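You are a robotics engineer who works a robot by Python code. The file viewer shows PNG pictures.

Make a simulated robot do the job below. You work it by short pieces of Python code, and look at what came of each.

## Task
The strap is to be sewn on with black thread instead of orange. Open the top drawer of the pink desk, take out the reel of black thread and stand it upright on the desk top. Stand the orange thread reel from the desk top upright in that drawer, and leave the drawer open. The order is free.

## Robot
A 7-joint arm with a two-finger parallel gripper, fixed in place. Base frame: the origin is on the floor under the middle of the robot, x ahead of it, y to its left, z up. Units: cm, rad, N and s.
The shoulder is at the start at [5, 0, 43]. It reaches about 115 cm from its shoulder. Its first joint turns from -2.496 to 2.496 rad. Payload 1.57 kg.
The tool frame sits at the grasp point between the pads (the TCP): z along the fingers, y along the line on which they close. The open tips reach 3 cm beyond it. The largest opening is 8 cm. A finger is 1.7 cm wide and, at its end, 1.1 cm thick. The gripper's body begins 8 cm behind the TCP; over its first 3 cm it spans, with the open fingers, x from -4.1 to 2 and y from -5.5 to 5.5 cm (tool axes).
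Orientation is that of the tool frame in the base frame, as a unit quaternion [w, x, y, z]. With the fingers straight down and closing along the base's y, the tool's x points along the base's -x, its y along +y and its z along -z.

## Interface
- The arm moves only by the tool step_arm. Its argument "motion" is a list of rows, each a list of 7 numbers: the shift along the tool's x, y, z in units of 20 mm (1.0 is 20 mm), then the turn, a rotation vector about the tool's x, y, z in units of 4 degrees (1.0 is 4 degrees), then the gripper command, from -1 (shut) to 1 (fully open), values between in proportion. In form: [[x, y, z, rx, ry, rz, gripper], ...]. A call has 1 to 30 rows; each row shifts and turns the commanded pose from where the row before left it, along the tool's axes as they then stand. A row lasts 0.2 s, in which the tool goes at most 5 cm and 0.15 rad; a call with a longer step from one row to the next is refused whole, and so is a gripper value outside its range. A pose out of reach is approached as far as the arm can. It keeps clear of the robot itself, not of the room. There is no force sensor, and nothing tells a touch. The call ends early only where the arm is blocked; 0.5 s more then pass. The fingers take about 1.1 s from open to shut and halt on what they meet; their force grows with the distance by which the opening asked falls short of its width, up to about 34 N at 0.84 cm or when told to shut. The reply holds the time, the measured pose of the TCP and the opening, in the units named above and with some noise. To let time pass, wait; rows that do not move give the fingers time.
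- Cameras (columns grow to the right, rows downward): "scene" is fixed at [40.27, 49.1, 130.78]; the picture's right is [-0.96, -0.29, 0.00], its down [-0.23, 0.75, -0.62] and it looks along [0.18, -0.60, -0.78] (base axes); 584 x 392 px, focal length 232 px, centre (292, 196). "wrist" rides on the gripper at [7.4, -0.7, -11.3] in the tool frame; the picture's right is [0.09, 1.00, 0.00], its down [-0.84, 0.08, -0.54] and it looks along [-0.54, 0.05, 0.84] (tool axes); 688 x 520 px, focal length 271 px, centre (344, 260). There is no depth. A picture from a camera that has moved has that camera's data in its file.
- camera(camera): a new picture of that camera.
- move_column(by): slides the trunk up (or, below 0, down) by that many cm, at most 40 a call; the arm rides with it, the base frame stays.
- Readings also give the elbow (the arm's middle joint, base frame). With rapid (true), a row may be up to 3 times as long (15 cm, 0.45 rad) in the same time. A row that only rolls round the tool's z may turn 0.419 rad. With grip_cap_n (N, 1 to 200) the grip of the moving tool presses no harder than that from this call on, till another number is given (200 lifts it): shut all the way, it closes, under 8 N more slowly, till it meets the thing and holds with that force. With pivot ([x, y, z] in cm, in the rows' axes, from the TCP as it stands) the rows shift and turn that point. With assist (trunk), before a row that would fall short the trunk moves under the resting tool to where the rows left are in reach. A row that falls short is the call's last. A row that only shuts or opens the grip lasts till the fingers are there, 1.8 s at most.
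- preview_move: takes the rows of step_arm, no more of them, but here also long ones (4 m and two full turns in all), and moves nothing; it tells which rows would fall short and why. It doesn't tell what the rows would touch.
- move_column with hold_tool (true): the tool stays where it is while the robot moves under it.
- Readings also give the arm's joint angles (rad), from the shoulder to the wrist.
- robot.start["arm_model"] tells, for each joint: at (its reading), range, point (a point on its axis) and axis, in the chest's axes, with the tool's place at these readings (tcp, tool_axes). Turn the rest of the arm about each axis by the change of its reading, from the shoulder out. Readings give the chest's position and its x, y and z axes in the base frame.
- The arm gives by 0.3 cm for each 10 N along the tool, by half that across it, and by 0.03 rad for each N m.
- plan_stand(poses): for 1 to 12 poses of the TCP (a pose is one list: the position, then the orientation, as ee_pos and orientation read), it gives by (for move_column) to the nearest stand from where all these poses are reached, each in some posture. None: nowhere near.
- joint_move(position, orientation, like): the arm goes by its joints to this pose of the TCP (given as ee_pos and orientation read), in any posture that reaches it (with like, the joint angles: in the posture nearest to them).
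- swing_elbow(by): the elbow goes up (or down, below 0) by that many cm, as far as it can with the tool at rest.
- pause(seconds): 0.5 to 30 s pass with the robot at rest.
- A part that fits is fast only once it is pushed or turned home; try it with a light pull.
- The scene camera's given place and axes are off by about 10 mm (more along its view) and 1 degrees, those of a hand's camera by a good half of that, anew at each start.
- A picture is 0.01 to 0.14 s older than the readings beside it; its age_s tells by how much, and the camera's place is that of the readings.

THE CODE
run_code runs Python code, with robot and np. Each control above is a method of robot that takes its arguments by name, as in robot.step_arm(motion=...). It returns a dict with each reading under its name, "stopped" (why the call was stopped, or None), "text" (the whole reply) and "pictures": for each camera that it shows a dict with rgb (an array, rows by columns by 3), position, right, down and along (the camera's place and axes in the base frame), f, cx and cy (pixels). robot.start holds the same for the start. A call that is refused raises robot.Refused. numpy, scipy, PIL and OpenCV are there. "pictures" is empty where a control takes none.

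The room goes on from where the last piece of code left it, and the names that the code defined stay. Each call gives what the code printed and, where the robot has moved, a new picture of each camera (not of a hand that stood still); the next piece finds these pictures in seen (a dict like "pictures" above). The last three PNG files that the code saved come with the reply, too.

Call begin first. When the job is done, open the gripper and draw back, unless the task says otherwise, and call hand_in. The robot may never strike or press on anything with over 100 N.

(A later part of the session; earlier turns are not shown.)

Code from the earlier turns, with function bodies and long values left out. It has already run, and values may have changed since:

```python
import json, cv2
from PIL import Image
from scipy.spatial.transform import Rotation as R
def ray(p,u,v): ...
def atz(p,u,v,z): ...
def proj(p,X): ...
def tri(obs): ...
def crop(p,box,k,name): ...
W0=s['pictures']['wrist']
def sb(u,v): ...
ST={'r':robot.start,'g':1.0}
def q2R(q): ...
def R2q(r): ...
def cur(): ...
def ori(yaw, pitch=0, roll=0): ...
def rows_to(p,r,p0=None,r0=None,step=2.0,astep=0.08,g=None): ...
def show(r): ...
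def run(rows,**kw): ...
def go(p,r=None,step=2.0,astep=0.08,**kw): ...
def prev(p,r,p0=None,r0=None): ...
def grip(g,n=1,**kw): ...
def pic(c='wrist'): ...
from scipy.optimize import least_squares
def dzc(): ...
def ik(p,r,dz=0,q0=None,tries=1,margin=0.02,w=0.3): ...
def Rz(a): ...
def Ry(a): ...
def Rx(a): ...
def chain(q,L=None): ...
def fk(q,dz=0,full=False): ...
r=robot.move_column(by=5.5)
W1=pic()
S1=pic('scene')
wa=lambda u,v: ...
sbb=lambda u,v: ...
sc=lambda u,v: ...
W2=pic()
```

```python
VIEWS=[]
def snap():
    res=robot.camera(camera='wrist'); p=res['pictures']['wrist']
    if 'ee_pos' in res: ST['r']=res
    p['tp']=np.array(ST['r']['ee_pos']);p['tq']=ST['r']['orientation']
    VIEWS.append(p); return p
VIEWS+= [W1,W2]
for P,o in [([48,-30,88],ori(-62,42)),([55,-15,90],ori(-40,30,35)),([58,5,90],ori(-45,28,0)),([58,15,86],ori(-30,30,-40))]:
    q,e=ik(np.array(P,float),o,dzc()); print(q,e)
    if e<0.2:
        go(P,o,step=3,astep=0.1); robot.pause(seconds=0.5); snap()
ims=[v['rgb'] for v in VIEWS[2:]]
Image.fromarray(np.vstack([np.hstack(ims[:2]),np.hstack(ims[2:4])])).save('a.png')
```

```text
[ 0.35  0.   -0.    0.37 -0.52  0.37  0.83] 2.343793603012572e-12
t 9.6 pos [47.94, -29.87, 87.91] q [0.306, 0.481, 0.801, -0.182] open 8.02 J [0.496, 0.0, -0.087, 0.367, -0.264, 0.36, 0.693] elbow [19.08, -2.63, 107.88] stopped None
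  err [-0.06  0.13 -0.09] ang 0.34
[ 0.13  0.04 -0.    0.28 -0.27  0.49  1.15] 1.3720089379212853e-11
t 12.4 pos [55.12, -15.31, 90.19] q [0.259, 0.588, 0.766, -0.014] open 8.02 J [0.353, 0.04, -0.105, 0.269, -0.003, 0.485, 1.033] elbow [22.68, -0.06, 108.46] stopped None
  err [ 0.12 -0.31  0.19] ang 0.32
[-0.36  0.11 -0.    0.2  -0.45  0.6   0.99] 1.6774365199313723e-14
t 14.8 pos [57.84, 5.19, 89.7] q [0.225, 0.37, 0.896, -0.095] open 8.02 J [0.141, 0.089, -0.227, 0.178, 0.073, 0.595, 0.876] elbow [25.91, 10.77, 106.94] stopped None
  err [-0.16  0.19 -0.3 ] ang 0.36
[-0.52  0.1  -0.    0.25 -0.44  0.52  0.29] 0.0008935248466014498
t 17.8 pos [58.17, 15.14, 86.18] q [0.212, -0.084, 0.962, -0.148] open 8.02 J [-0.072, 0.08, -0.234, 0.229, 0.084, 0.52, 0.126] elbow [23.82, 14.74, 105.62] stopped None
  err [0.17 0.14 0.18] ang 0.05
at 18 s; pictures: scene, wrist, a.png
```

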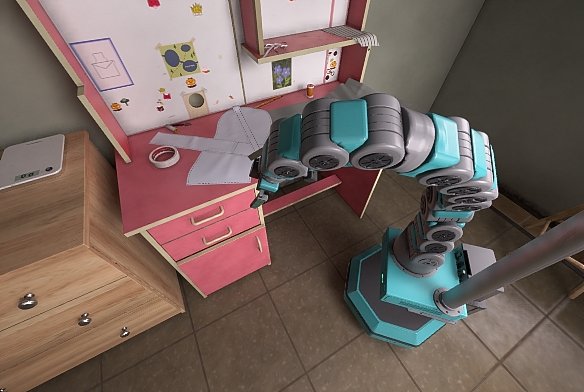

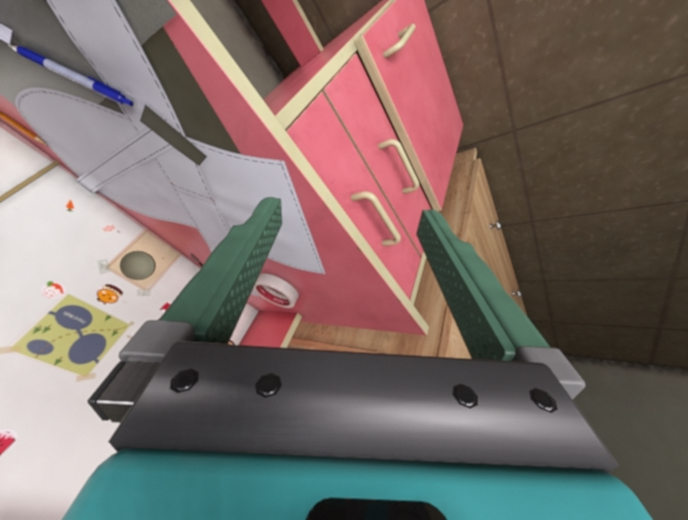

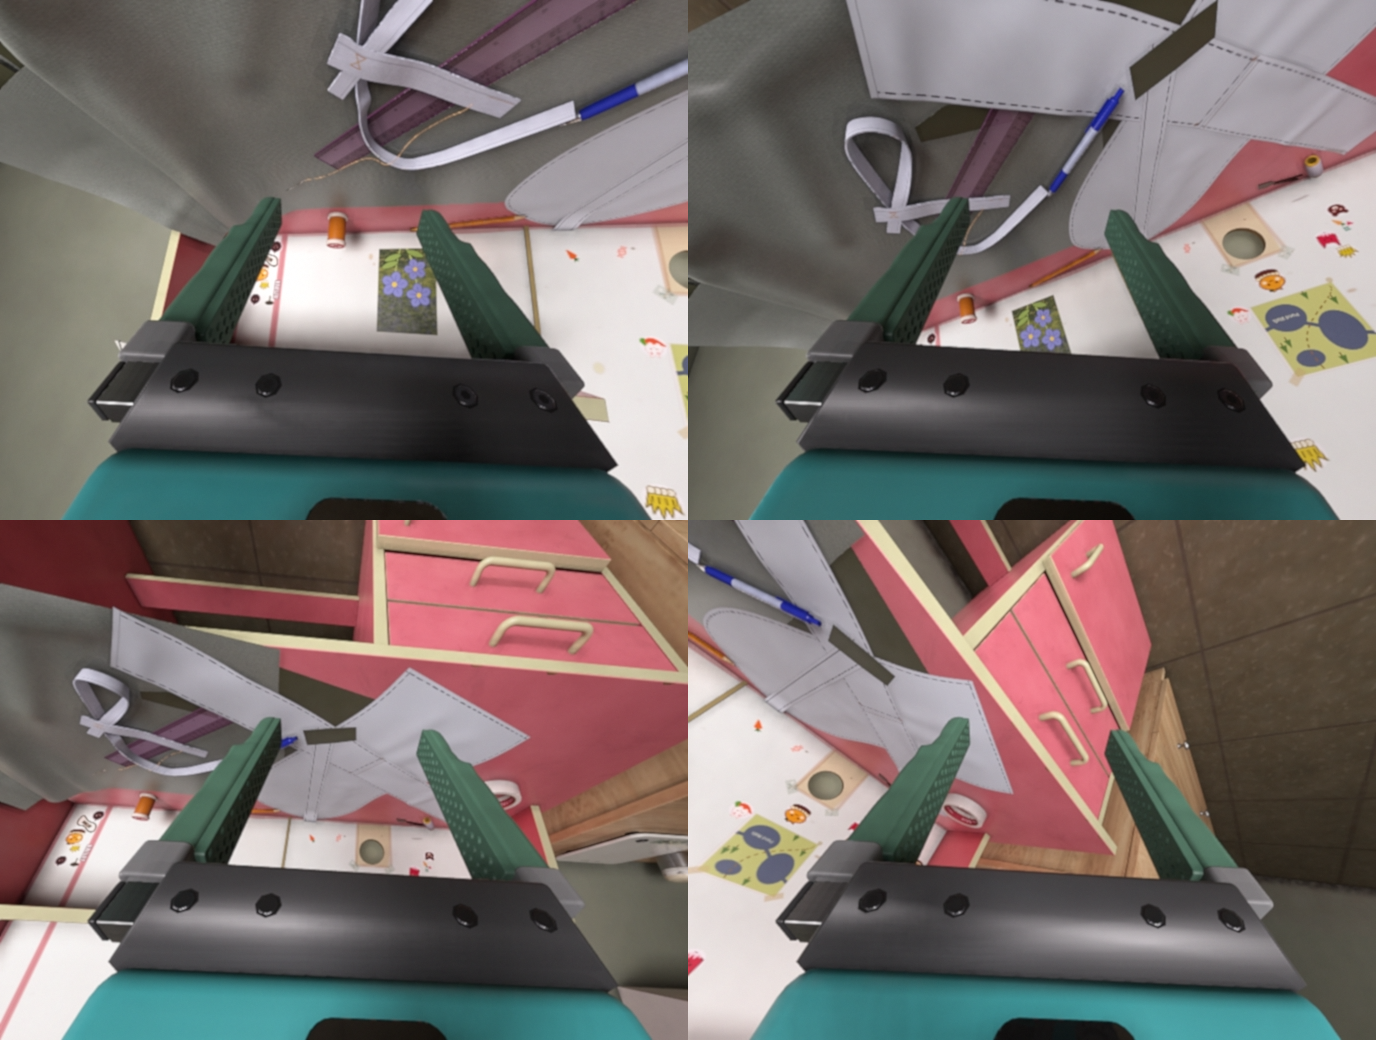

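```python
mask=np.full((520,688),255,np.uint8)
cv2.fillPoly(mask,[np.array([(50,520),(85,400),(120,325),(165,305),(228,215),(262,190),(290,192),(288,230),(240,338),(465,345),(410,240),(412,200),(445,200),(480,240),(560,340),(595,385),(660,520)])],0)
sift=cv2.SIFT_create(contrastThreshold=0.015)
def feats(p):
    if 'kp' not in p:
        g=cv2.cvtColor(p['rgb'],cv2.COLOR_RGB2GRAY)
        k,d=sift.detectAndCompute(g,mask)
        p['kp']=np.array([x.pt for x in k])+0.5;p['de']=d
    return p['kp'],p['de']
def pairs(VS):
    out=[]
    for i in range(len(VS)):
        for j in range(i+1,len(VS)):
            k1,d1=feats(VS[i]);k2,d2=feats(VS[j])
            c=0
            for a,b in cv2.BFMatcher().knnMatch(d1,d2,k=2):
                if a.distance<0.72*b.distance:
                    X,e=tri([(VS[i],*k1[a.queryIdx]),(VS[j],*k2[a.trainIdx])])
                    dist=(X-VS[i]['position'])@VS[i]['along']
                    if 8<dist<200 and e[0]/dist<0.025:
                        out.append((i,j,*k1[a.queryIdx],*k2[a.trainIdx]));c+=1
            if c: print(i,j,c,end='; ')
    return np.array(out)
VS=[W0]+VIEWS
PR=pairs(VS);print(len(PR))
def camR(p): return np.array([p['right'],p['down'],p['along']]).T
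def fix(p,x):
    Rm=camR(p); U,_,Vt=np.linalg.svd(Rm);Rm=U@Vt
    R2=Rm@R.from_rotvec(x[:3]).as_matrix()
    q=dict(p);q['position']=np.array(p['position'])+Rm@x[3:6];q['right'],q['down'],q['along']=R2.T
    return q
def rays(p,uv,k1=0,fs=0):
    n=(uv-[p['cx'],p['cy']])/(p['f']*(1+fs)); n=n*(1+k1*(n**2).sum(1,keepdims=True))
    d=np.c_[n,np.ones(len(n))]@camR(p).T
    return d/np.linalg.norm(d,axis=1,keepdims=True)
def epi(x,VS,PR,usek=False):
    C=[fix(v,x) for v in VS];res=np.zeros(len(PR))
    for i,j in set(map(tuple,PR[:,:2].astype(int))):
        m=(PR[:,0]==i)&(PR[:,1]==j)
        k=(x[6],x[7]) if usek else (0,0)
        d1=rays(C[i],PR[m,2:4],*k);d2=rays(C[j],PR[m,4:6],*k)
        b=C[j]['position']-C[i]['position'];b/=np.linalg.norm(b)
        n1=np.cross(b,d1);n2=np.cross(b,d2)
        res[m]=270*(n1*d2).sum(1)/np.sqrt((n1**2).sum(1)+(n2**2).sum(1))
    return res
print('before',np.median(abs(epi(np.zeros(8),VS,PR))))
for usek in (False,True):
    so=least_squares(lambda x:np.r_[epi(x,VS,PR,usek),x[:3]/0.01,x[3:6]/0.5,x[6:]/0.1],np.zeros(8),loss='soft_l1',f_scale=0.7)
    print(np.degrees(so.x[:3]),so.x[3:6],np.round(so.x[6:]*100,2),np.median(abs(epi(so.x,VS,PR,usek))))
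    if not usek: XW=so.x.copy()
```

```text
0 1 12; 0 2 2; 0 3 4; 0 5 8; 0 6 15; 1 2 37; 1 3 28; 1 4 36; 1 5 128; 1 6 34; 2 3 91; 2 4 84; 2 5 7; 2 6 2; 3 4 71; 3 5 9; 3 6 9; 4 5 13; 4 6 10; 5 6 46; 646
before 0.9015890084324522
[-1.13 -1.09  0.42] [-0.09  0.55 -0.16] [0. 0.] 0.2922608449308124
[-1.15 -1.12  0.41] [-0.05  0.52 -0.43] [0.13 0.87] 0.269098379158357
at 18 s; pictures: none, as the robot has not moved
```

```python
v=VIEWS[-1]
for nm,c in (('raw',v),('fix',fix(v,XW))):
    Rt=q2R(v['tq'])
    print(nm,[proj(c,v['tp']+Rt.apply(t)).round(1).tolist() for t in [(0.85,-4,3),(0.85,-5.1,3),(0.85,4,3),(0.85,5.1,3),(-0.85,-4,3),(-0.85,4,3),(0,0,0)]])
crop(VIEWS[2],(240,180,460,300),6,'a.png')
crop(VIEWS[4],(428,20,688,180),5,'b.png')
crop(VIEWS[5],(300,120,460,280),6,'c.png')
```

```text
raw [[277.3, 216.3], [257.7, 214.6], [415.2, 228.0], [433.7, 229.6], [278.4, 242.2], [408.8, 252.7], [345.9, 263.2]]
fix [[284.3, 202.3], [265.1, 200.9], [421.6, 212.8], [440.1, 214.2], [285.7, 228.6], [415.1, 238.1], [352.8, 247.0]]
at 18 s; pictures: a.png, b.png, c.png
```

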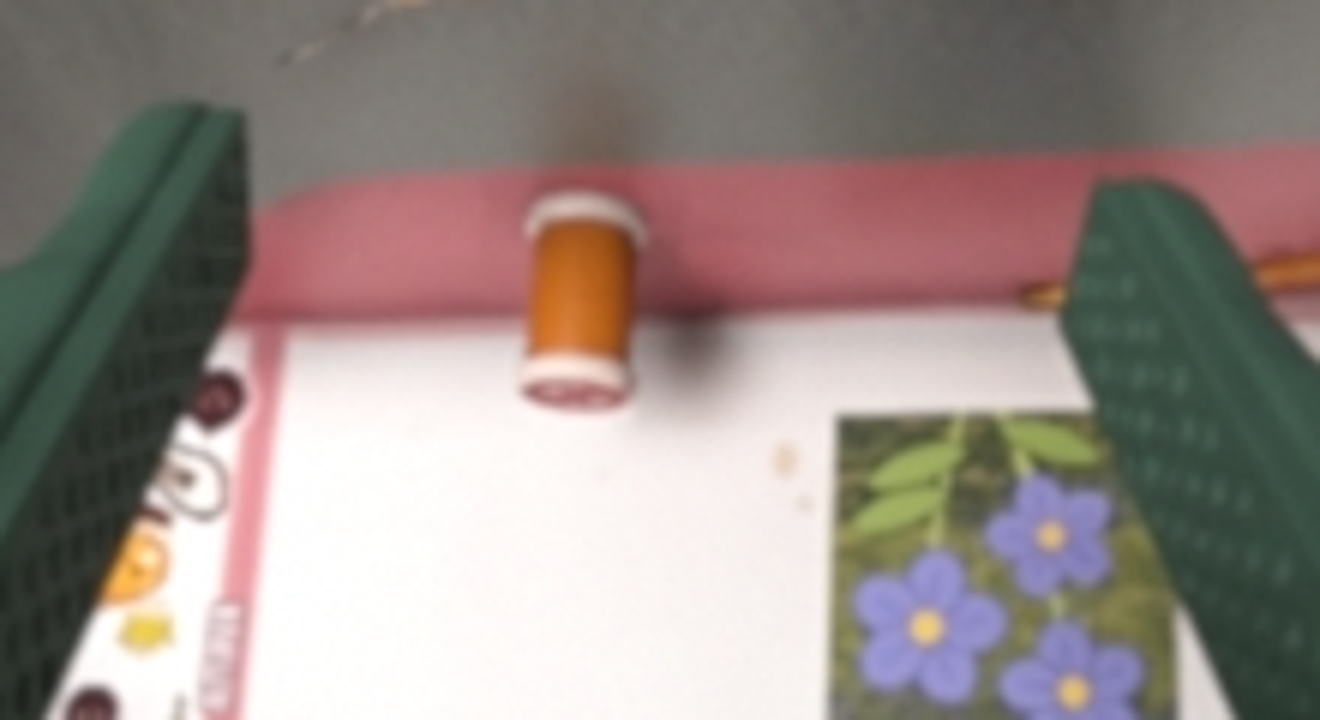

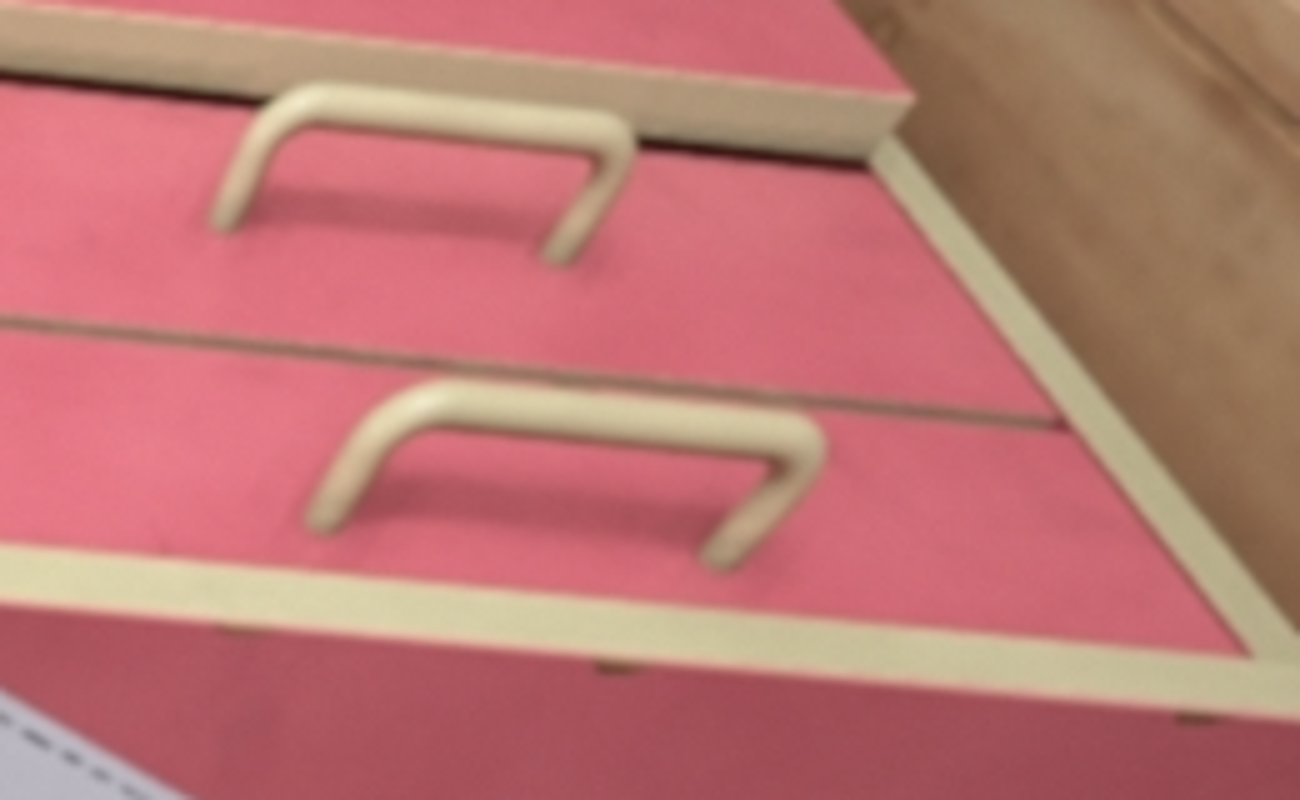

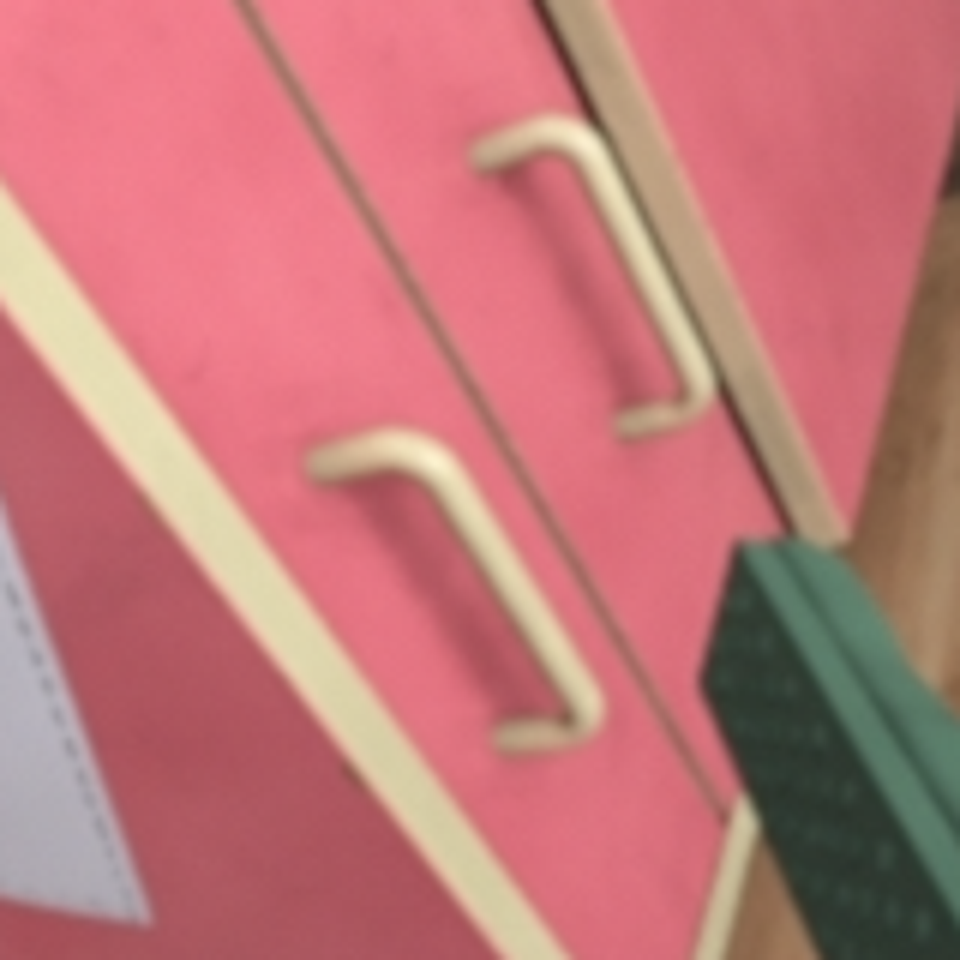

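```python
F=lambda p:fix(p,XW)
V=[F(v) for v in VIEWS]
b4=lambda u,v:(428+u/5,20+v/5);c5=lambda u,v:(300+u/6,120+v/6);a2=lambda u,v:(240+u/6,180+v/6)
PTS={
'h1R':([(0,wa(742,535)),(4,b4(325,520)),(5,c5(315,465))],sbb(725,293)),
'h1L':([(0,wa(1128,570)),(4,b4(720,558)),(5,c5(503,740))],sbb(491,383)),
'h2R':([(0,wa(595,220)),(4,b4(225,220)),(5,c5(480,158))],sbb(792,457)),
'h2L':([(0,wa(928,252)),(4,b4(557,255)),(5,c5(622,425))],sbb(587,544)),
'cl2':([(0,(603,199)),(4,(529.5,217.5)),(5,c5(152,924))],sbb(449,125)),
'cl1':([(0,wa(413,657)),(4,(409.5,148.5)),(5,(284.5,161))],sbb(966,103)),
'reeltop':([(2,a2(577,392)),(3,(279.5,321)),(4,(141.5,296))],sc(564,522)),
'flower':([(0,(261.5,302)),(1,(346,276.5)),(2,a2(1051,535)),(3,(1041-688,318))],sc(316,483)),
'pentip':([(0,(374,203)),(1,(606,136.5)),(3,(1122-688,89)),(5,(133,104))],None),
'gapL':([(4,b4(1068,425)),(5,c5(727,815))],sbb(250,603)),
'gapR':([(0,wa(195,312)),(4,(387,81)),(5,(323,91))],sbb(1015,282)),
'deskL':([(5,(426,334))],sb(97,778)),
}
X3={}
for k,(ob,su) in PTS.items():
    if len(ob)>1:
        X,e=tri([(V[i],*uv) for i,uv in ob]);X3[k]=X;print(k,X,e)
ks=[k for k in X3 if PTS[k][1] is not None]
so=least_squares(lambda x:np.r_[np.concatenate([proj(fix(S1,x),X3[k])-PTS[k][1] for k in ks]),x[:3]/0.02,x[3:6]/1.2],np.zeros(6))
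XS=so.x;print(np.degrees(XS[:3]),XS[3:],so.fun[:-6])
G=lambda p:fix(p,XS)
for k,(ob,su) in PTS.items():
    if su is not None: print(k,tri([(V[i],*uv) for i,uv in ob]+[(G(S1),*su)]))
```

```text
h1R [75.62 11.37 66.42] [0.06, 0.11, 0.09]
h1L [82.72 18.36 66.39] [0.06, 0.04, 0.08]
h2R [76.06 11.36 52.56] [0.06, 0.05, 0.1]
h2L [82.91 18.34 52.83] [0.06, 0.02, 0.07]
cl2 [85.64 11.54 74.37] [0.08, 0.02, 0.09]
cl1 [66.48  4.82 74.07] [0.08, 0.08, 0.06]
reeltop [ 60.52 -55.43  79.23] [0.2, 0.25, 0.35]
flower [ 74.36 -51.82  81.58] [0.31, 0.08, 0.05, 0.29]
pentip [ 66.73 -12.59  74.62] [0.2, 0.03, 0.12, 0.1]
gapL [92.27 27.28 58.5 ] [0.06, 0.06]
gapR [67.16  2.36 58.66] [0.05, 0.06, 0.11]
[0.39 0.55 0.54] [ 0.61  0.9  -0.72] [ 0.48 -0.13  0.47  0.3  -0.5   0.13  0.12 -0.05  0.75 -0.21 -0.58  0.52
  0.22  0.01  0.1  -0.69 -0.58  0.22 -0.38 -0.07]
h1R (array([75.82, 11.37, 66.24]), [0.05, 0.11, 0.12, 0.03])
h1L (array([82.85, 18.36, 66.33]), [0.09, 0.08, 0.05, 0.12])
h2R (array([75.84, 11.36, 52.84]), [0.07, 0.04, 0.11, 0.07])
h2L (array([82.97, 18.35, 52.76]), [0.06, 0.02, 0.07, 0.01])
cl2 (array([85.97, 11.55, 74.19]), [0.08, 0.05, 0.1, 0.02])
cl1 (array([66.24,  4.88, 74.34]), [0.11, 0.12, 0.02, 0.09])
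reeltop (array([ 60.57, -55.5 ,  79.2 ]), [0.19, 0.27, 0.34, 0.07])
flower (array([ 74.31, -51.71,  81.56]), [0.3, 0.08, 0.1, 0.31, 0.22])
gapL (array([92.  , 27.21, 58.71]), [0.06, 0.05, 0.02])
gapR (array([67.05,  2.41, 58.8 ]), [0.04, 0.04, 0.14, 0.09])
deskL (array([92.75, 31.99, 73.96]), [0.05, 0.05])
at 18 s; pictures: none, as the robot has not moved
```

```python
TH=np.radians(44.85);U=np.array([np.cos(TH),np.sin(TH),0]);N=np.array([np.sin(TH),-np.cos(TH),0]);O=np.array([79.33,14.87,0])
YAW=np.degrees(TH)-90
def D(u,n,z): return O+u*U+n*N+[0,0,z]
def toD(X): X=np.array(X,float); return np.array([(X-O)@U,(X-O)@N,X[2]])
for k in X3: print(k,toD(X3[k]))
print('bar',toD(atz(V[4],*b4(610,425),66.3)),toD(atz(V[0],*wa(1050,432),66.3)),toD(atz(V[5],*c5(512,585),66.3)),toD(atz(G(S1),*sbb(630,392),66.3)))
print('desk edge',toD(atz(V[4],*b4(650,655),74.1)),toD(atz(G(S1),*sbb(640,245),74.1)),toD(atz(V[5],*c5(230,605),74.1)))
print('chest floor corner',toD(atz(G(S1),184,311,0)),atz(G(S1),184,311,0),'pole',atz(G(S1),437,303,25))
for pitch in (90,75,60):
  for roll in (-90,):
    print(pitch,roll,ori(YAW,pitch,roll).as_matrix()[:,0])
    q=None
    for n in (-15,-4,-20,-30,-38):
        q,e=ik(D(0,n,66.3),ori(YAW,pitch,roll),dzc(),q0=q if q is not None else [-0.69,0.37,0,0.3,-1.64,0.5,0.73])
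        print(n,q,round(e,2),toD(fk(q,dzc(),True)[2][11]))
```

```text
h1R [-5.1  -0.13 66.42]
h1L [ 4.87 -0.09 66.39]
h2R [-4.8   0.18 52.56]
h2L [ 4.98  0.07 52.83]
cl2 [ 2.13  6.81 74.37]
cl1 [-16.2   -1.94  74.07]
reeltop [-62.91  36.57  79.23]
flower [-50.56  43.78  81.58]
pentip [-28.3   10.58  74.62]
gapL [17.93  0.33 58.5 ]
gapR [-17.45   0.29  58.66]
bar [-0.01 -2.95 66.3 ] [-0.42 -3.04 66.3 ] [-0.26 -2.96 66.3 ] [ 0.08 -3.02 66.3 ]
desk edge [-1.81 -3.12 74.1 ] [-2.62 -2.64 74.1 ] [-7.41 -2.77 74.1 ]
chest floor corner [31.13 -0.94  0.  ] [100.73  37.49   0.  ] pole [-12.96   7.33  25.  ]
90 -90 [-0.71 -0.71 -0.  ]
-15 [-0.86  0.32 -0.    0.32 -1.52  0.54  0.68] 0.0 [ -7.85 -46.03  72.67]
-4 [-0.68  0.33  0.    0.31 -1.64  0.5   0.67] 0.0 [ -7.42 -35.79  72.17]
-20 [-0.94  0.32 -0.    0.32 -1.47  0.57  0.67] 0.0 [ -8.13 -50.66  72.76]
-30 [-1.1   0.34 -0.    0.29 -1.39  0.61  0.62] 0.0 [ -8.86 -59.86  72.68]
-38 [-1.22  0.36 -0.    0.25 -1.35  0.65  0.55] 0.0 [ -9.64 -67.14  72.24]
75 -90 [-0.71 -0.71 -0.  ]
-15 [-0.83  0.29 -0.    0.3  -1.32  0.49  0.51] 0.0 [ -8.24 -44.52  79.  ]
-4 [-0.65  0.3   0.    0.29 -1.4   0.44  0.46] 0.0 [ -7.8  -34.45  78.44]
-20 [-0.92  0.29 -0.    0.3  -1.28  0.52  0.52] 0.0 [ -8.49 -49.09  79.13]
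-30 [-1.08  0.31 -0.    0.27 -1.21  0.57  0.51] 0.0 [ -9.12 -58.2   79.14]
-38 [-1.2   0.33 -0.    0.23 -1.17  0.62  0.47] 0.0 [ -9.77 -65.46  78.82]
60 -90 [-0.71 -0.71  0.  ]
-15 [-0.78  0.27 -0.    0.27 -1.07  0.47  0.3 ] 0.0 [ -8.64 -41.59  84.71]
-4 [-0.6   0.29  0.    0.25 -1.1   0.42  0.18] 0.0 [ -8.21 -31.7   84.04]
-20 [-0.86  0.27 -0.    0.27 -1.05  0.49  0.33] 0.0 [ -8.87 -46.08  84.89]
-30 [-1.02  0.28 -0.    0.25 -1.    0.54  0.37] 0.0 [ -9.4  -55.05  85.01]
-38 [-1.15  0.3  -0.    0.22 -0.97  0.59  0.38] 0.0 [ -9.92 -62.24  84.82]
at 18 s; pictures: none, as the robot has not moved
```

```python
oH=ori(YAW,85,-90)
prev(D(-3,-22,80),oH)
go(D(-3,-22,80),oH,step=2.5,astep=0.1)
```

```text
every row is in reach
t 21.1 pos [61.65, 28.31, 80.07] q [0.258, -0.281, 0.681, -0.624] open 8.02 J [-0.22, 0.202, -0.548, 0.208, -0.634, 0.548, 0.178] elbow [24.3, 32.42, 87.25] stopped None
  err [-0.04 -0.04  0.07] ang 0.05
at 21 s; pictures: scene, wrist
```

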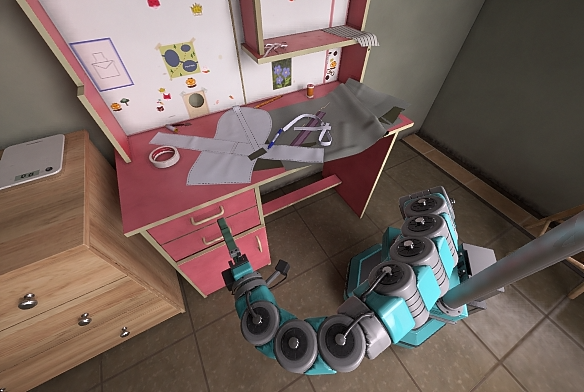

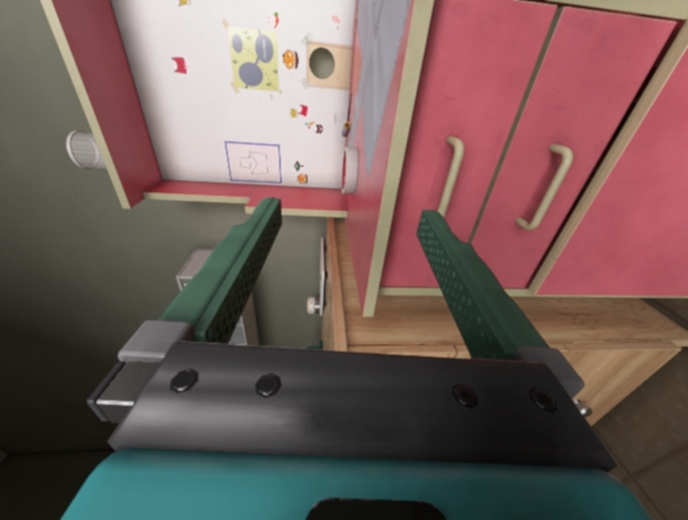

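```python
snap()
ST['g']=0.25
go(D(0,-13,66.4),oH,step=2)
v=F(snap())
print(proj(v,D(-3,-3,66.3)),proj(v,D(3,-3,66.3)),proj(v,D(-5,0,66.3)),proj(v,D(5,0,66.3)))
rows=rows_to(D(0,-4,66.3),oH,step=10)+rows_to(D(0,-34,66.3),oH,D(0,-4,66.3),oH,step=5)
print(robot.preview_move(motion=rows)['text'])
```

```text
t 23.3 pos [70.29, 24.07, 66.34] q [0.261, -0.278, 0.681, -0.625] open 4.99 J [-0.15, 0.3, -0.527, 0.225, -0.855, 0.513, 0.447] elbow [33.31, 31.05, 78.94] stopped None
  err [ 0.13 -0.02 -0.06] ang 0.54
[344.16 142.26] [339.35 216.22] [343.19 107.7 ] [336.44 221.74]
every row is in reach
at 23 s; pictures: scene, wrist
```

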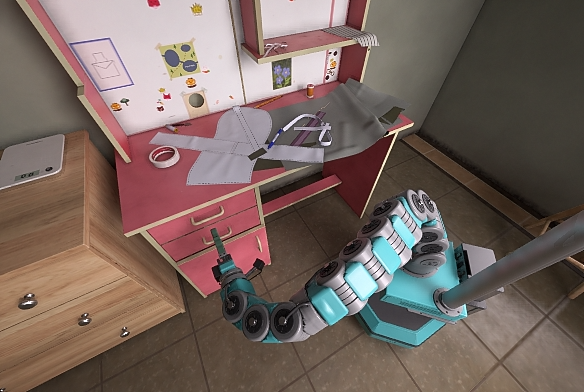

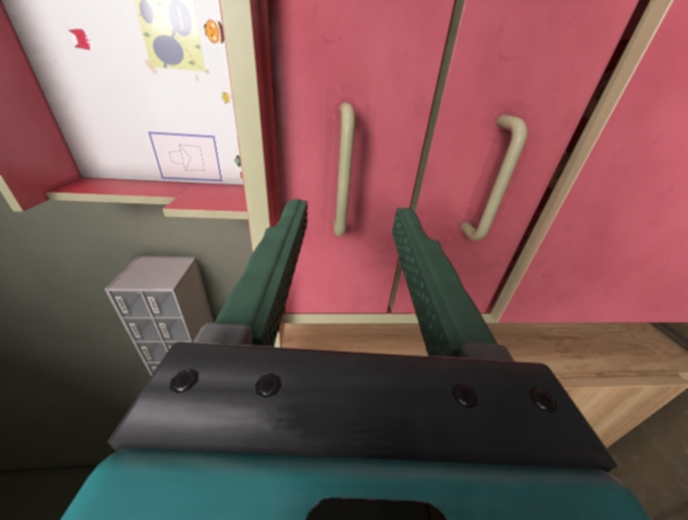

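```python
go(D(0,-4.1,66.2),oH,step=1.2)
v=F(snap());print(toD(cur()[0]))
print(proj(v,D(-3,-3,66.2)),proj(v,D(3,-3,66.2)),proj(v,D(-5,0,66.2)),proj(v,D(5,0,66.2)))
```

```text
t 25.3 pos [76.52, 17.71, 66.17] q [0.256, -0.283, 0.681, -0.624] open 4.99 J [-0.049, 0.312, -0.489, 0.227, -0.972, 0.471, 0.438] elbow [38.4, 26.59, 78.97] stopped None
  err [ 0.08 -0.07 -0.03] ang 0.28
[ 0.01 -4.   66.17]
[355.51 179.13] [345.24 278.4 ] [353.01 123.21] [339.69 274.51]
at 25 s; pictures: scene, wrist
```

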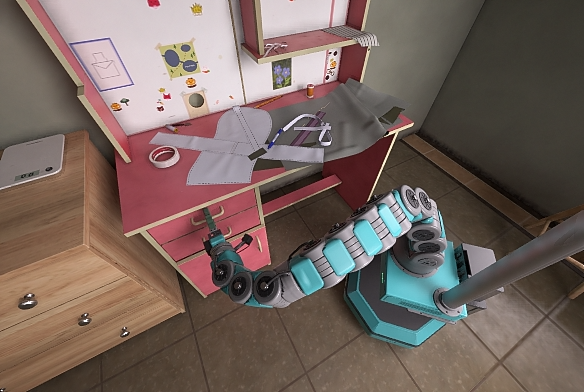

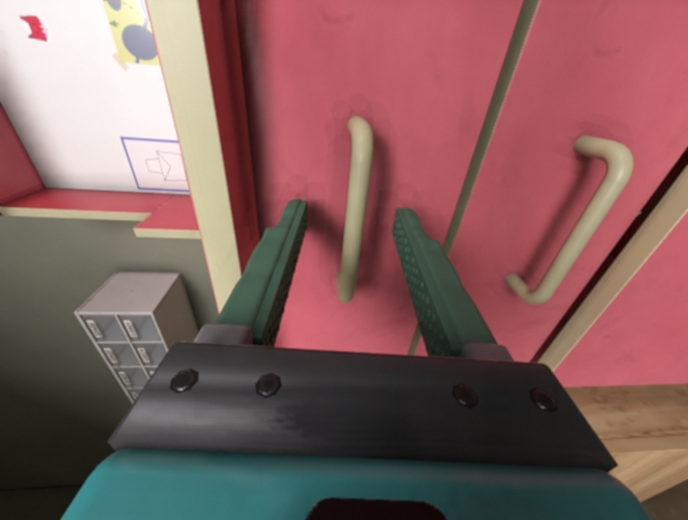

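```python
go(D(0,-4.0,66.0),oH,step=1)
grip(-1)
p,r=cur()
run(rows_to(p-5*N,r,step=0.5))
print(toD(cur()[0]))
```

```text
t 25.8 pos [76.41, 17.75, 66.03] q [0.256, -0.283, 0.681, -0.625] open 4.99 J [-0.049, 0.312, -0.49, 0.227, -0.972, 0.471, 0.442] elbow [38.19, 26.87, 78.73] stopped None
  err [-0.1   0.04  0.03] ang 0.29
t 27.2 pos [76.49, 17.76, 66.05] q [0.259, -0.282, 0.679, -0.626] open 0.97 J [-0.045, 0.312, -0.492, 0.227, -0.974, 0.471, 0.449] elbow [38.28, 26.95, 78.6] stopped None
t 29.5 pos [72.88, 21.28, 66.02] q [0.259, -0.282, 0.679, -0.626] open 0.97 J [-0.133, 0.304, -0.497, 0.239, -0.916, 0.487, 0.468] elbow [35.33, 29.57, 79.28] stopped None
[-0.05 -9.09 66.02]
at 30 s; pictures: scene, wrist
```

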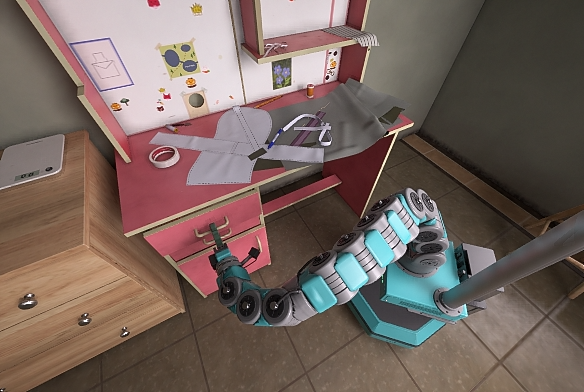

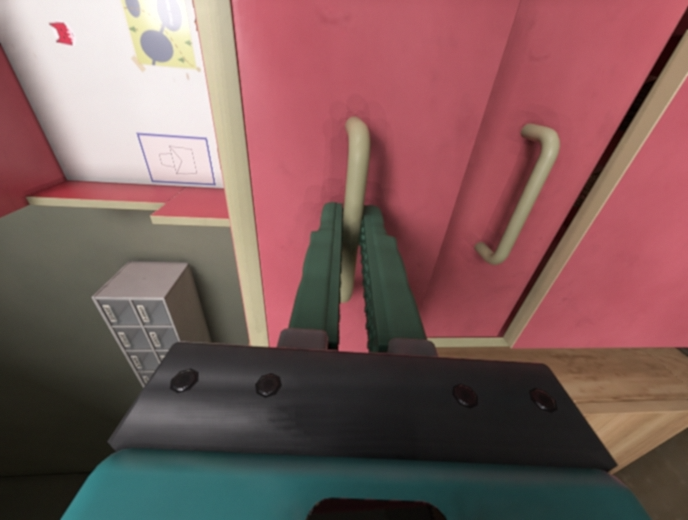

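```python
go(D(0,-22,66.03),oH,step=0.6)
print(toD(cur()[0]))
S=pic('scene');crop(S,(130,170,310,310),7,'a.png')
```

```text
t 34.3 pos [63.73, 30.27, 66.08] q [0.255, -0.279, 0.682, -0.626] open 0.97 J [-0.325, 0.309, -0.504, 0.225, -0.819, 0.562, 0.457] elbow [28.99, 35.38, 79.33] stopped None
  err [-0.08 -0.2   0.05] ang 0.44
[ -0.2  -21.92  66.08]
at 34 s; pictures: scene, wrist, a.png
```

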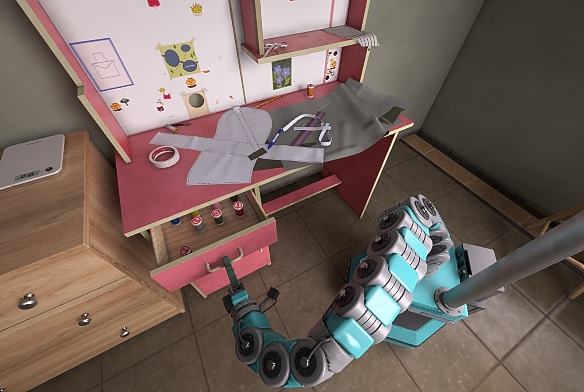

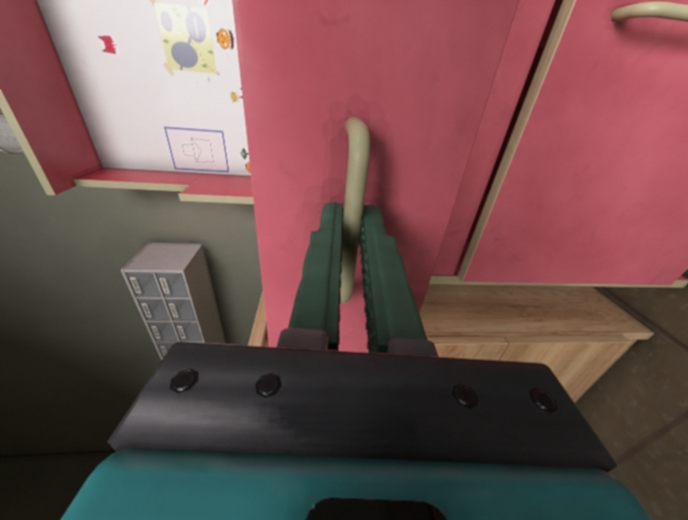

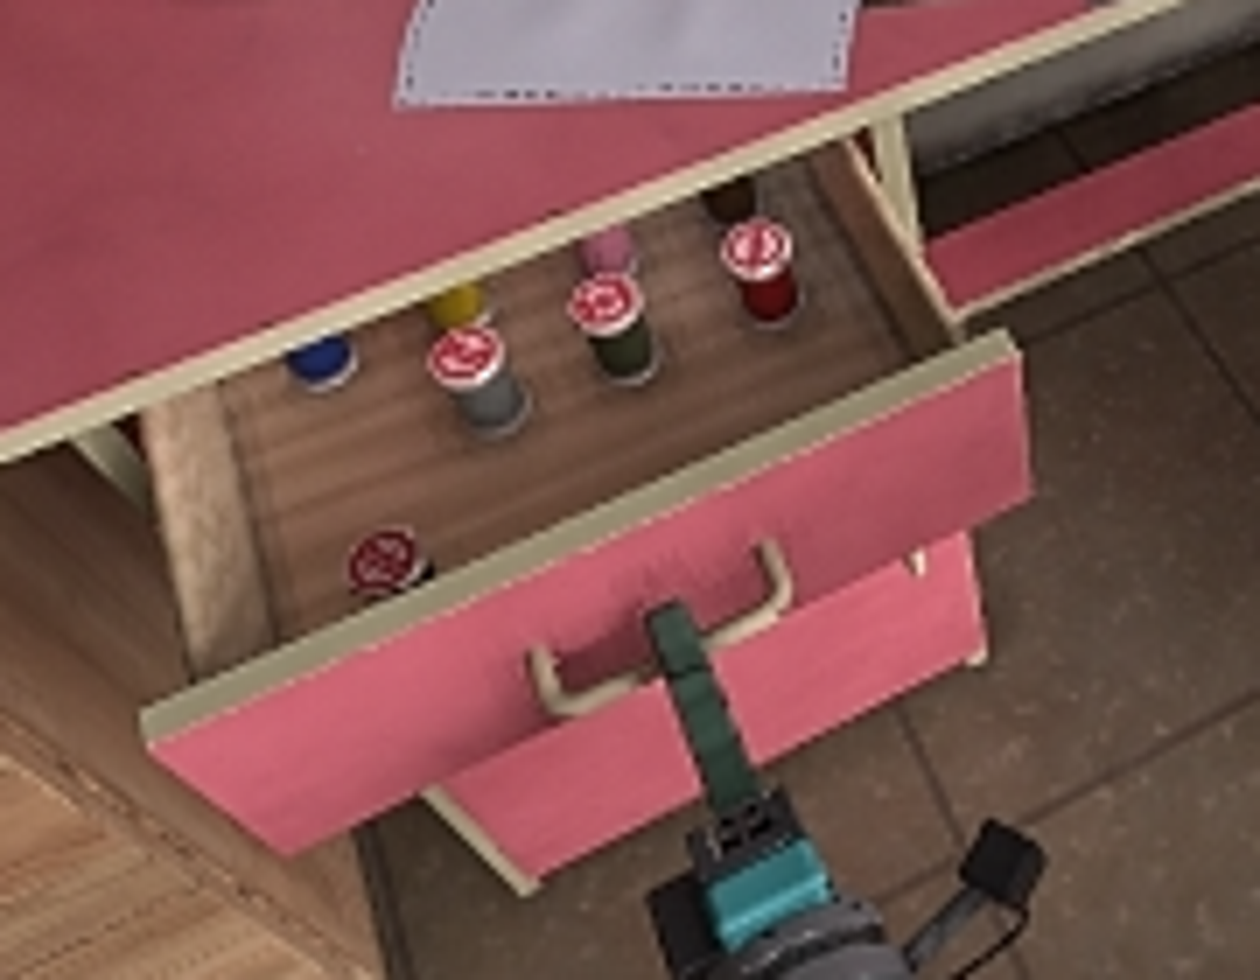

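```python
go(D(0,-26,66.03),oH,step=0.5)
go(D(0,-30,66.03),oH,step=0.4)
print(toD(cur()[0]))
S=pic('scene');crop(S,(130,170,310,310),7,'a.png')
```

```text
t 36.3 pos [61.02, 33.16, 66.14] q [0.255, -0.28, 0.684, -0.624] open 0.97 J [-0.354, 0.318, -0.518, 0.204, -0.799, 0.595, 0.436] elbow [27.25, 36.44, 78.83] stopped None
  err [ 0.03 -0.14  0.11] ang 0.45
t 38.8 pos [57.94, 36.2, 66.14] q [0.257, -0.279, 0.683, -0.624] open 0.97 J [-0.456, 0.326, -0.489, 0.201, -0.822, 0.62, 0.436] elbow [24.93, 38.31, 78.55] stopped None
  err [-0.23  0.06  0.11] ang 0.32
[ -0.12 -30.21  66.14]
at 39 s; pictures: scene, wrist, a.png
```

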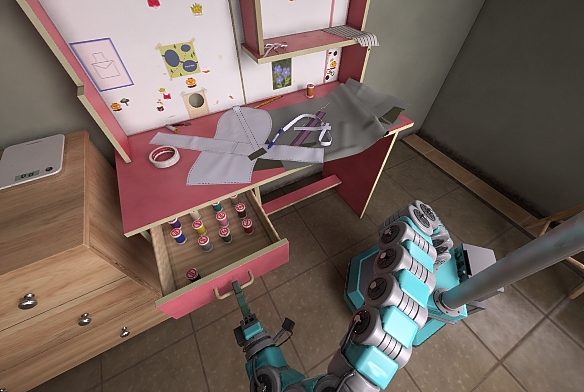

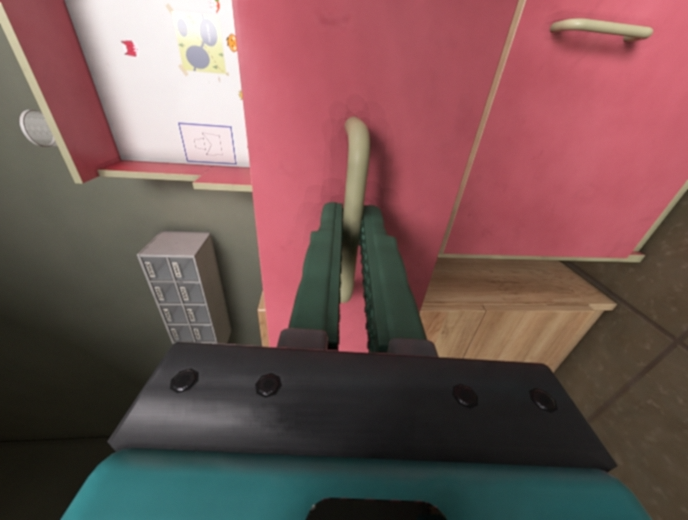

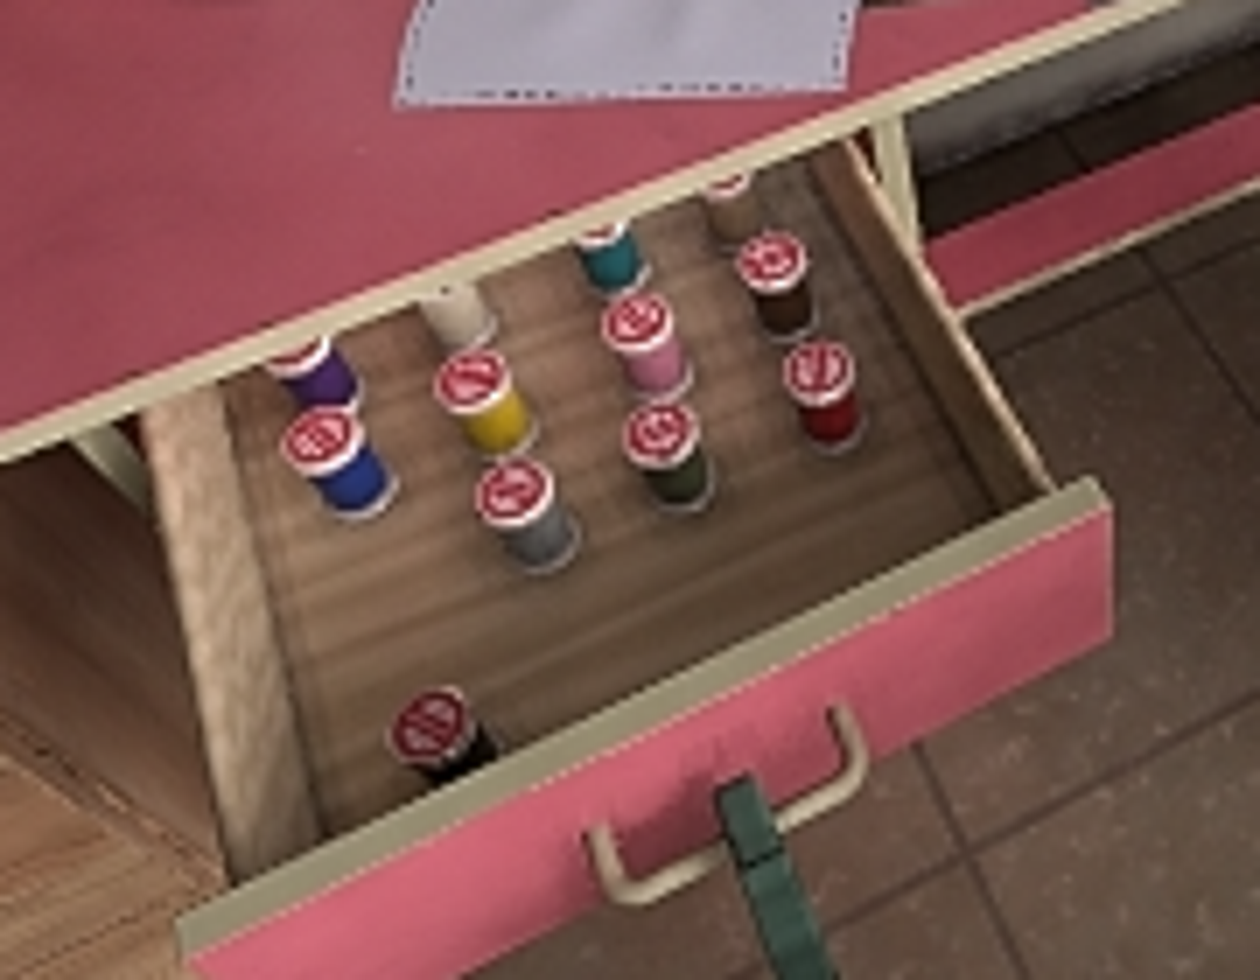

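```python
grip(0.25)
go(D(0,-36,66.2),oH,step=1.2)
prev(D(0,-37,82),ori(YAW,70,-90))
go(D(0,-37,82),ori(YAW,70,-90),step=2)
d7=lambda u,v:(130+u/7,170+v/7)
for z in (64,65,66): print(z,toD(atz(G(S),*d7(432,725),z)),atz(G(S),*d7(432,725),z))
print('front top',toD(atz(G(S),*d7(185,955),72.2)),toD(atz(G(S),*d7(178,918),72.2)),toD(atz(G(S),*d7(1110,505),72.2)))
```

```text
t 40.0 pos [58.37, 36.42, 65.99] q [0.259, -0.283, 0.682, -0.623] open 5.0 J [-0.456, 0.326, -0.489, 0.201, -0.827, 0.616, 0.435] elbow [24.93, 38.31, 78.55] stopped None
t 41.5 pos [53.92, 40.41, 66.29] q [0.258, -0.283, 0.682, -0.623] open 5.0 J [-0.667, 0.339, -0.4, 0.206, -0.892, 0.644, 0.454] elbow [21.96, 41.45, 79.17] stopped None
  err [-0.02  0.02  0.09] ang 0.27
every row is in reach
t 43.7 pos [53.09, 41.01, 81.87] q [0.219, -0.312, 0.756, -0.532] open 5.0 J [-0.836, 0.293, -0.227, 0.131, -0.953, 0.675, 0.047] elbow [21.37, 38.93, 91.0] stopped None
  err [-0.15 -0.09 -0.13] ang 0.26
64 [  9.93 -17.4   64.  ] [74.09 34.21 64.  ]
65 [  9.73 -17.94  65.  ] [73.57 34.45 65.  ]
66 [  9.53 -18.47  66.  ] [73.05 34.69 66.  ]
front top [ 17.41 -25.64  72.2 ] [ 17.43 -24.3   72.2 ] [-17.57 -25.87  72.2 ]
at 44 s; pictures: scene, wrist
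```

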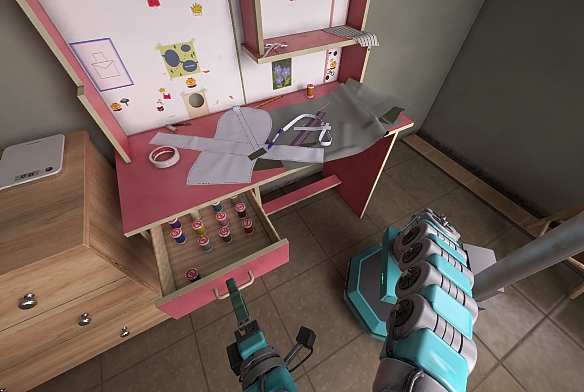

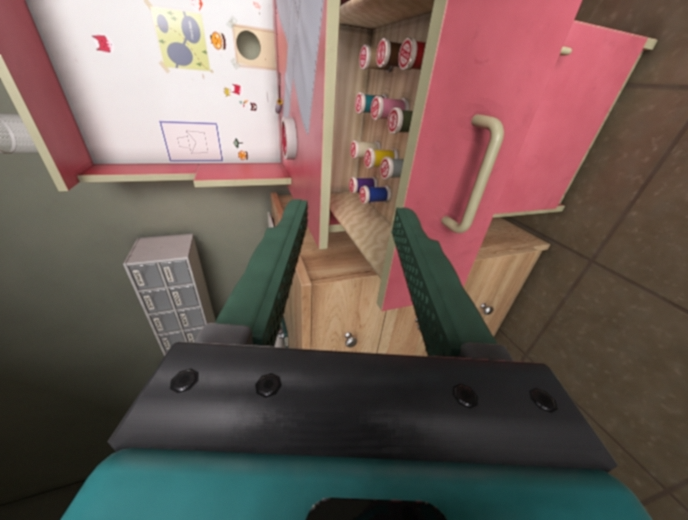

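```python
q0=[-0.4,0.25,0,0.2,0,0.4,0]
for nm,P,yaws in [('black',D(9.8,-17.7,63),(45,55,65)),('blackup',D(9.8,-17.7,82),(45,55,25)),('desk',D(7,3,77.7),(12,30)),('deskup',D(7,3,82),(12,30)),('desk2',D(0,1.5,77.7),(12,)),('orange',D(-62.9,36.6,77.5),(-42,)),('orangeup',D(-62.9,36.6,81),(-42,))]:
    for yw in yaws:
        out=[]
        for pt in (15,20,25,30,35,40,45):
            q,e=ik(P,ori(yw,pt),dzc(),q0=[-np.arctan2(P[1],P[0]-5),0.25,0,0.2,0,0.4,0]);out.append(round(e,1))
        print(nm,P,yw,out)
print(ST['r']['trunk travel left (down, up)'])
for nm,uv in dict(gray=(514,490),green=(660,432),red=(818,367),blue=(322,436)).items(): print(nm,toD(atz(G(S),*d7(*uv),64.6)))
```

```text
black [73.79 34.33 63.  ] 45 [np.float64(0.0), np.float64(0.0), np.float64(0.0), np.float64(0.0), np.float64(0.0), np.float64(0.0), np.float64(0.0)]
black [73.79 34.33 63.  ] 55 [np.float64(0.0), np.float64(0.0), np.float64(0.0), np.float64(0.0), np.float64(0.0), np.float64(0.0), np.float64(0.0)]
black [73.79 34.33 63.  ] 65 [np.float64(0.0), np.float64(0.0), np.float64(0.0), np.float64(0.0), np.float64(0.0), np.float64(0.0), np.float64(0.0)]
blackup [73.79 34.33 82.  ] 45 [np.float64(5.4), np.float64(3.7), np.float64(2.1), np.float64(0.4), np.float64(0.0), np.float64(0.0), np.float64(0.0)]
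blackup [73.79 34.33 82.  ] 55 [np.float64(5.8), np.float64(4.2), np.float64(2.7), np.float64(1.1), np.float64(0.0), np.float64(0.0), np.float64(0.0)]
blackup [73.79 34.33 82.  ] 25 [np.float64(5.2), np.float64(3.4), np.float64(1.7), np.float64(0.0), np.float64(0.0), np.float64(0.0), np.float64(0.0)]
desk [86.41 17.68 77.7 ] 12 [np.float64(7.5), np.float64(5.8), np.float64(4.0), np.float64(2.3), np.float64(0.6), np.float64(0.0), np.float64(0.0)]
desk [86.41 17.68 77.7 ] 30 [np.float64(7.7), np.float64(6.1), np.float64(4.4), np.float64(2.8), np.float64(1.2), np.float64(0.0), np.float64(0.0)]
deskup [86.41 17.68 82.  ] 12 [np.float64(9.1), np.float64(7.4), np.float64(5.7), np.float64(4.0), np.float64(2.2), np.float64(0.5), np.float64(0.0)]
deskup [86.41 17.68 82.  ] 30 [np.float64(9.4), np.float64(7.7), np.float64(6.1), np.float64(4.4), np.float64(2.8), np.float64(1.2), np.float64(0.0)]
desk2 [80.39 13.81 77.7 ] 12 [np.float64(3.2), np.float64(1.5), np.float64(0.0), np.float64(0.0), np.float64(0.0), np.float64(0.0), np.float64(0.0)]
orange [ 60.55 -55.44  77.5 ] -42 [np.float64(4.2), np.float64(2.5), np.float64(0.8), np.float64(0.0), np.float64(0.0), np.float64(0.0), np.float64(0.0)]
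orangeup [ 60.55 -55.44  81.  ] -42 [np.float64(5.6), np.float64(3.9), np.float64(2.2), np.float64(0.4), np.float64(0.0), np.float64(0.0), np.float64(0.0)]
[-20.5, 0.5]
gray [ 3.91 -8.68 64.6 ]
green [-2.85 -8.97 64.6 ]
red [-10.61  -9.18  64.6 ]
blue [10.95 -1.63 64.6 ]
at 44 s; pictures: none, as the robot has not moved
```

```python
oB=ori(50,40)
ST['g']=1.0
prev(D(-3,-17,83),oB)
go(D(-3,-17,83),oB,step=2,astep=0.08)
B1=F(snap())
```

```text
every row is in reach
t 48.4 pos [65.29, 24.8, 83.12] q [0.31, -0.398, 0.851, 0.145] open 7.95 J [-0.993, 0.068, 0.431, 0.208, -0.585, 0.405, -0.457] elbow [33.51, 0.79, 100.17] stopped None
  err [ 0.08 -0.01  0.12] ang 0.13
at 48 s; pictures: scene, wrist
```

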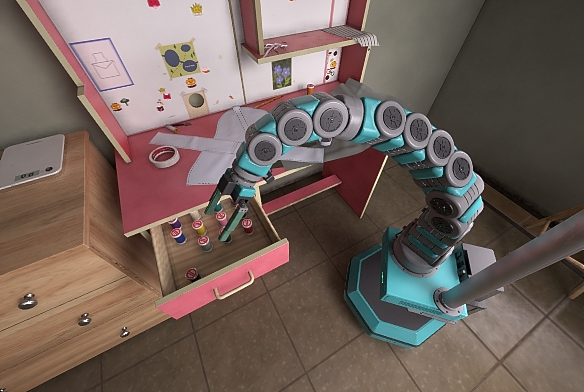

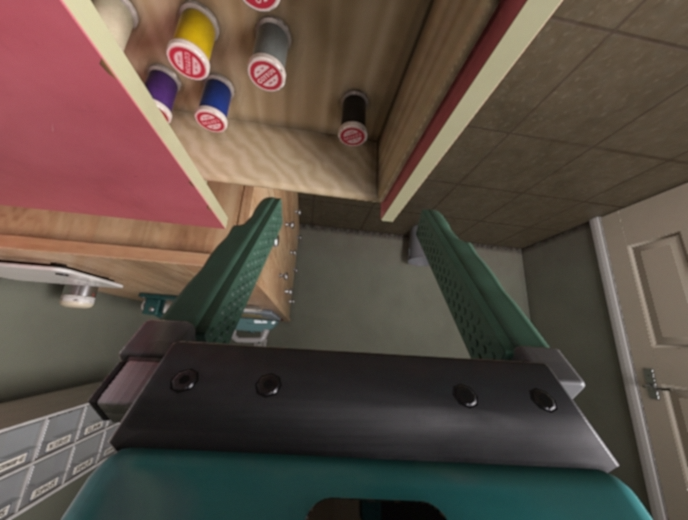

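```python
go(D(0,-16.5,74),oB,step=1.5)
B2=F(snap())
crop(B1,(300,70,420,230),6,'a.png');crop(B2,(300,110,420,270),6,'b.png')
print(toD(fk(ST['r']['joint angles'],dzc(),True)[2][11]))
```

```text
t 50.3 pos [67.5, 26.67, 74.15] q [0.31, -0.398, 0.851, 0.145] open 7.95 J [-0.929, 0.094, 0.475, 0.257, -0.602, 0.325, -0.466] elbow [36.38, 1.52, 95.89] stopped None
  err [-0.19  0.1   0.15] ang 0.13
[-27.15 -17.13  96.44]
at 50 s; pictures: scene, wrist, a.png, b.png
```

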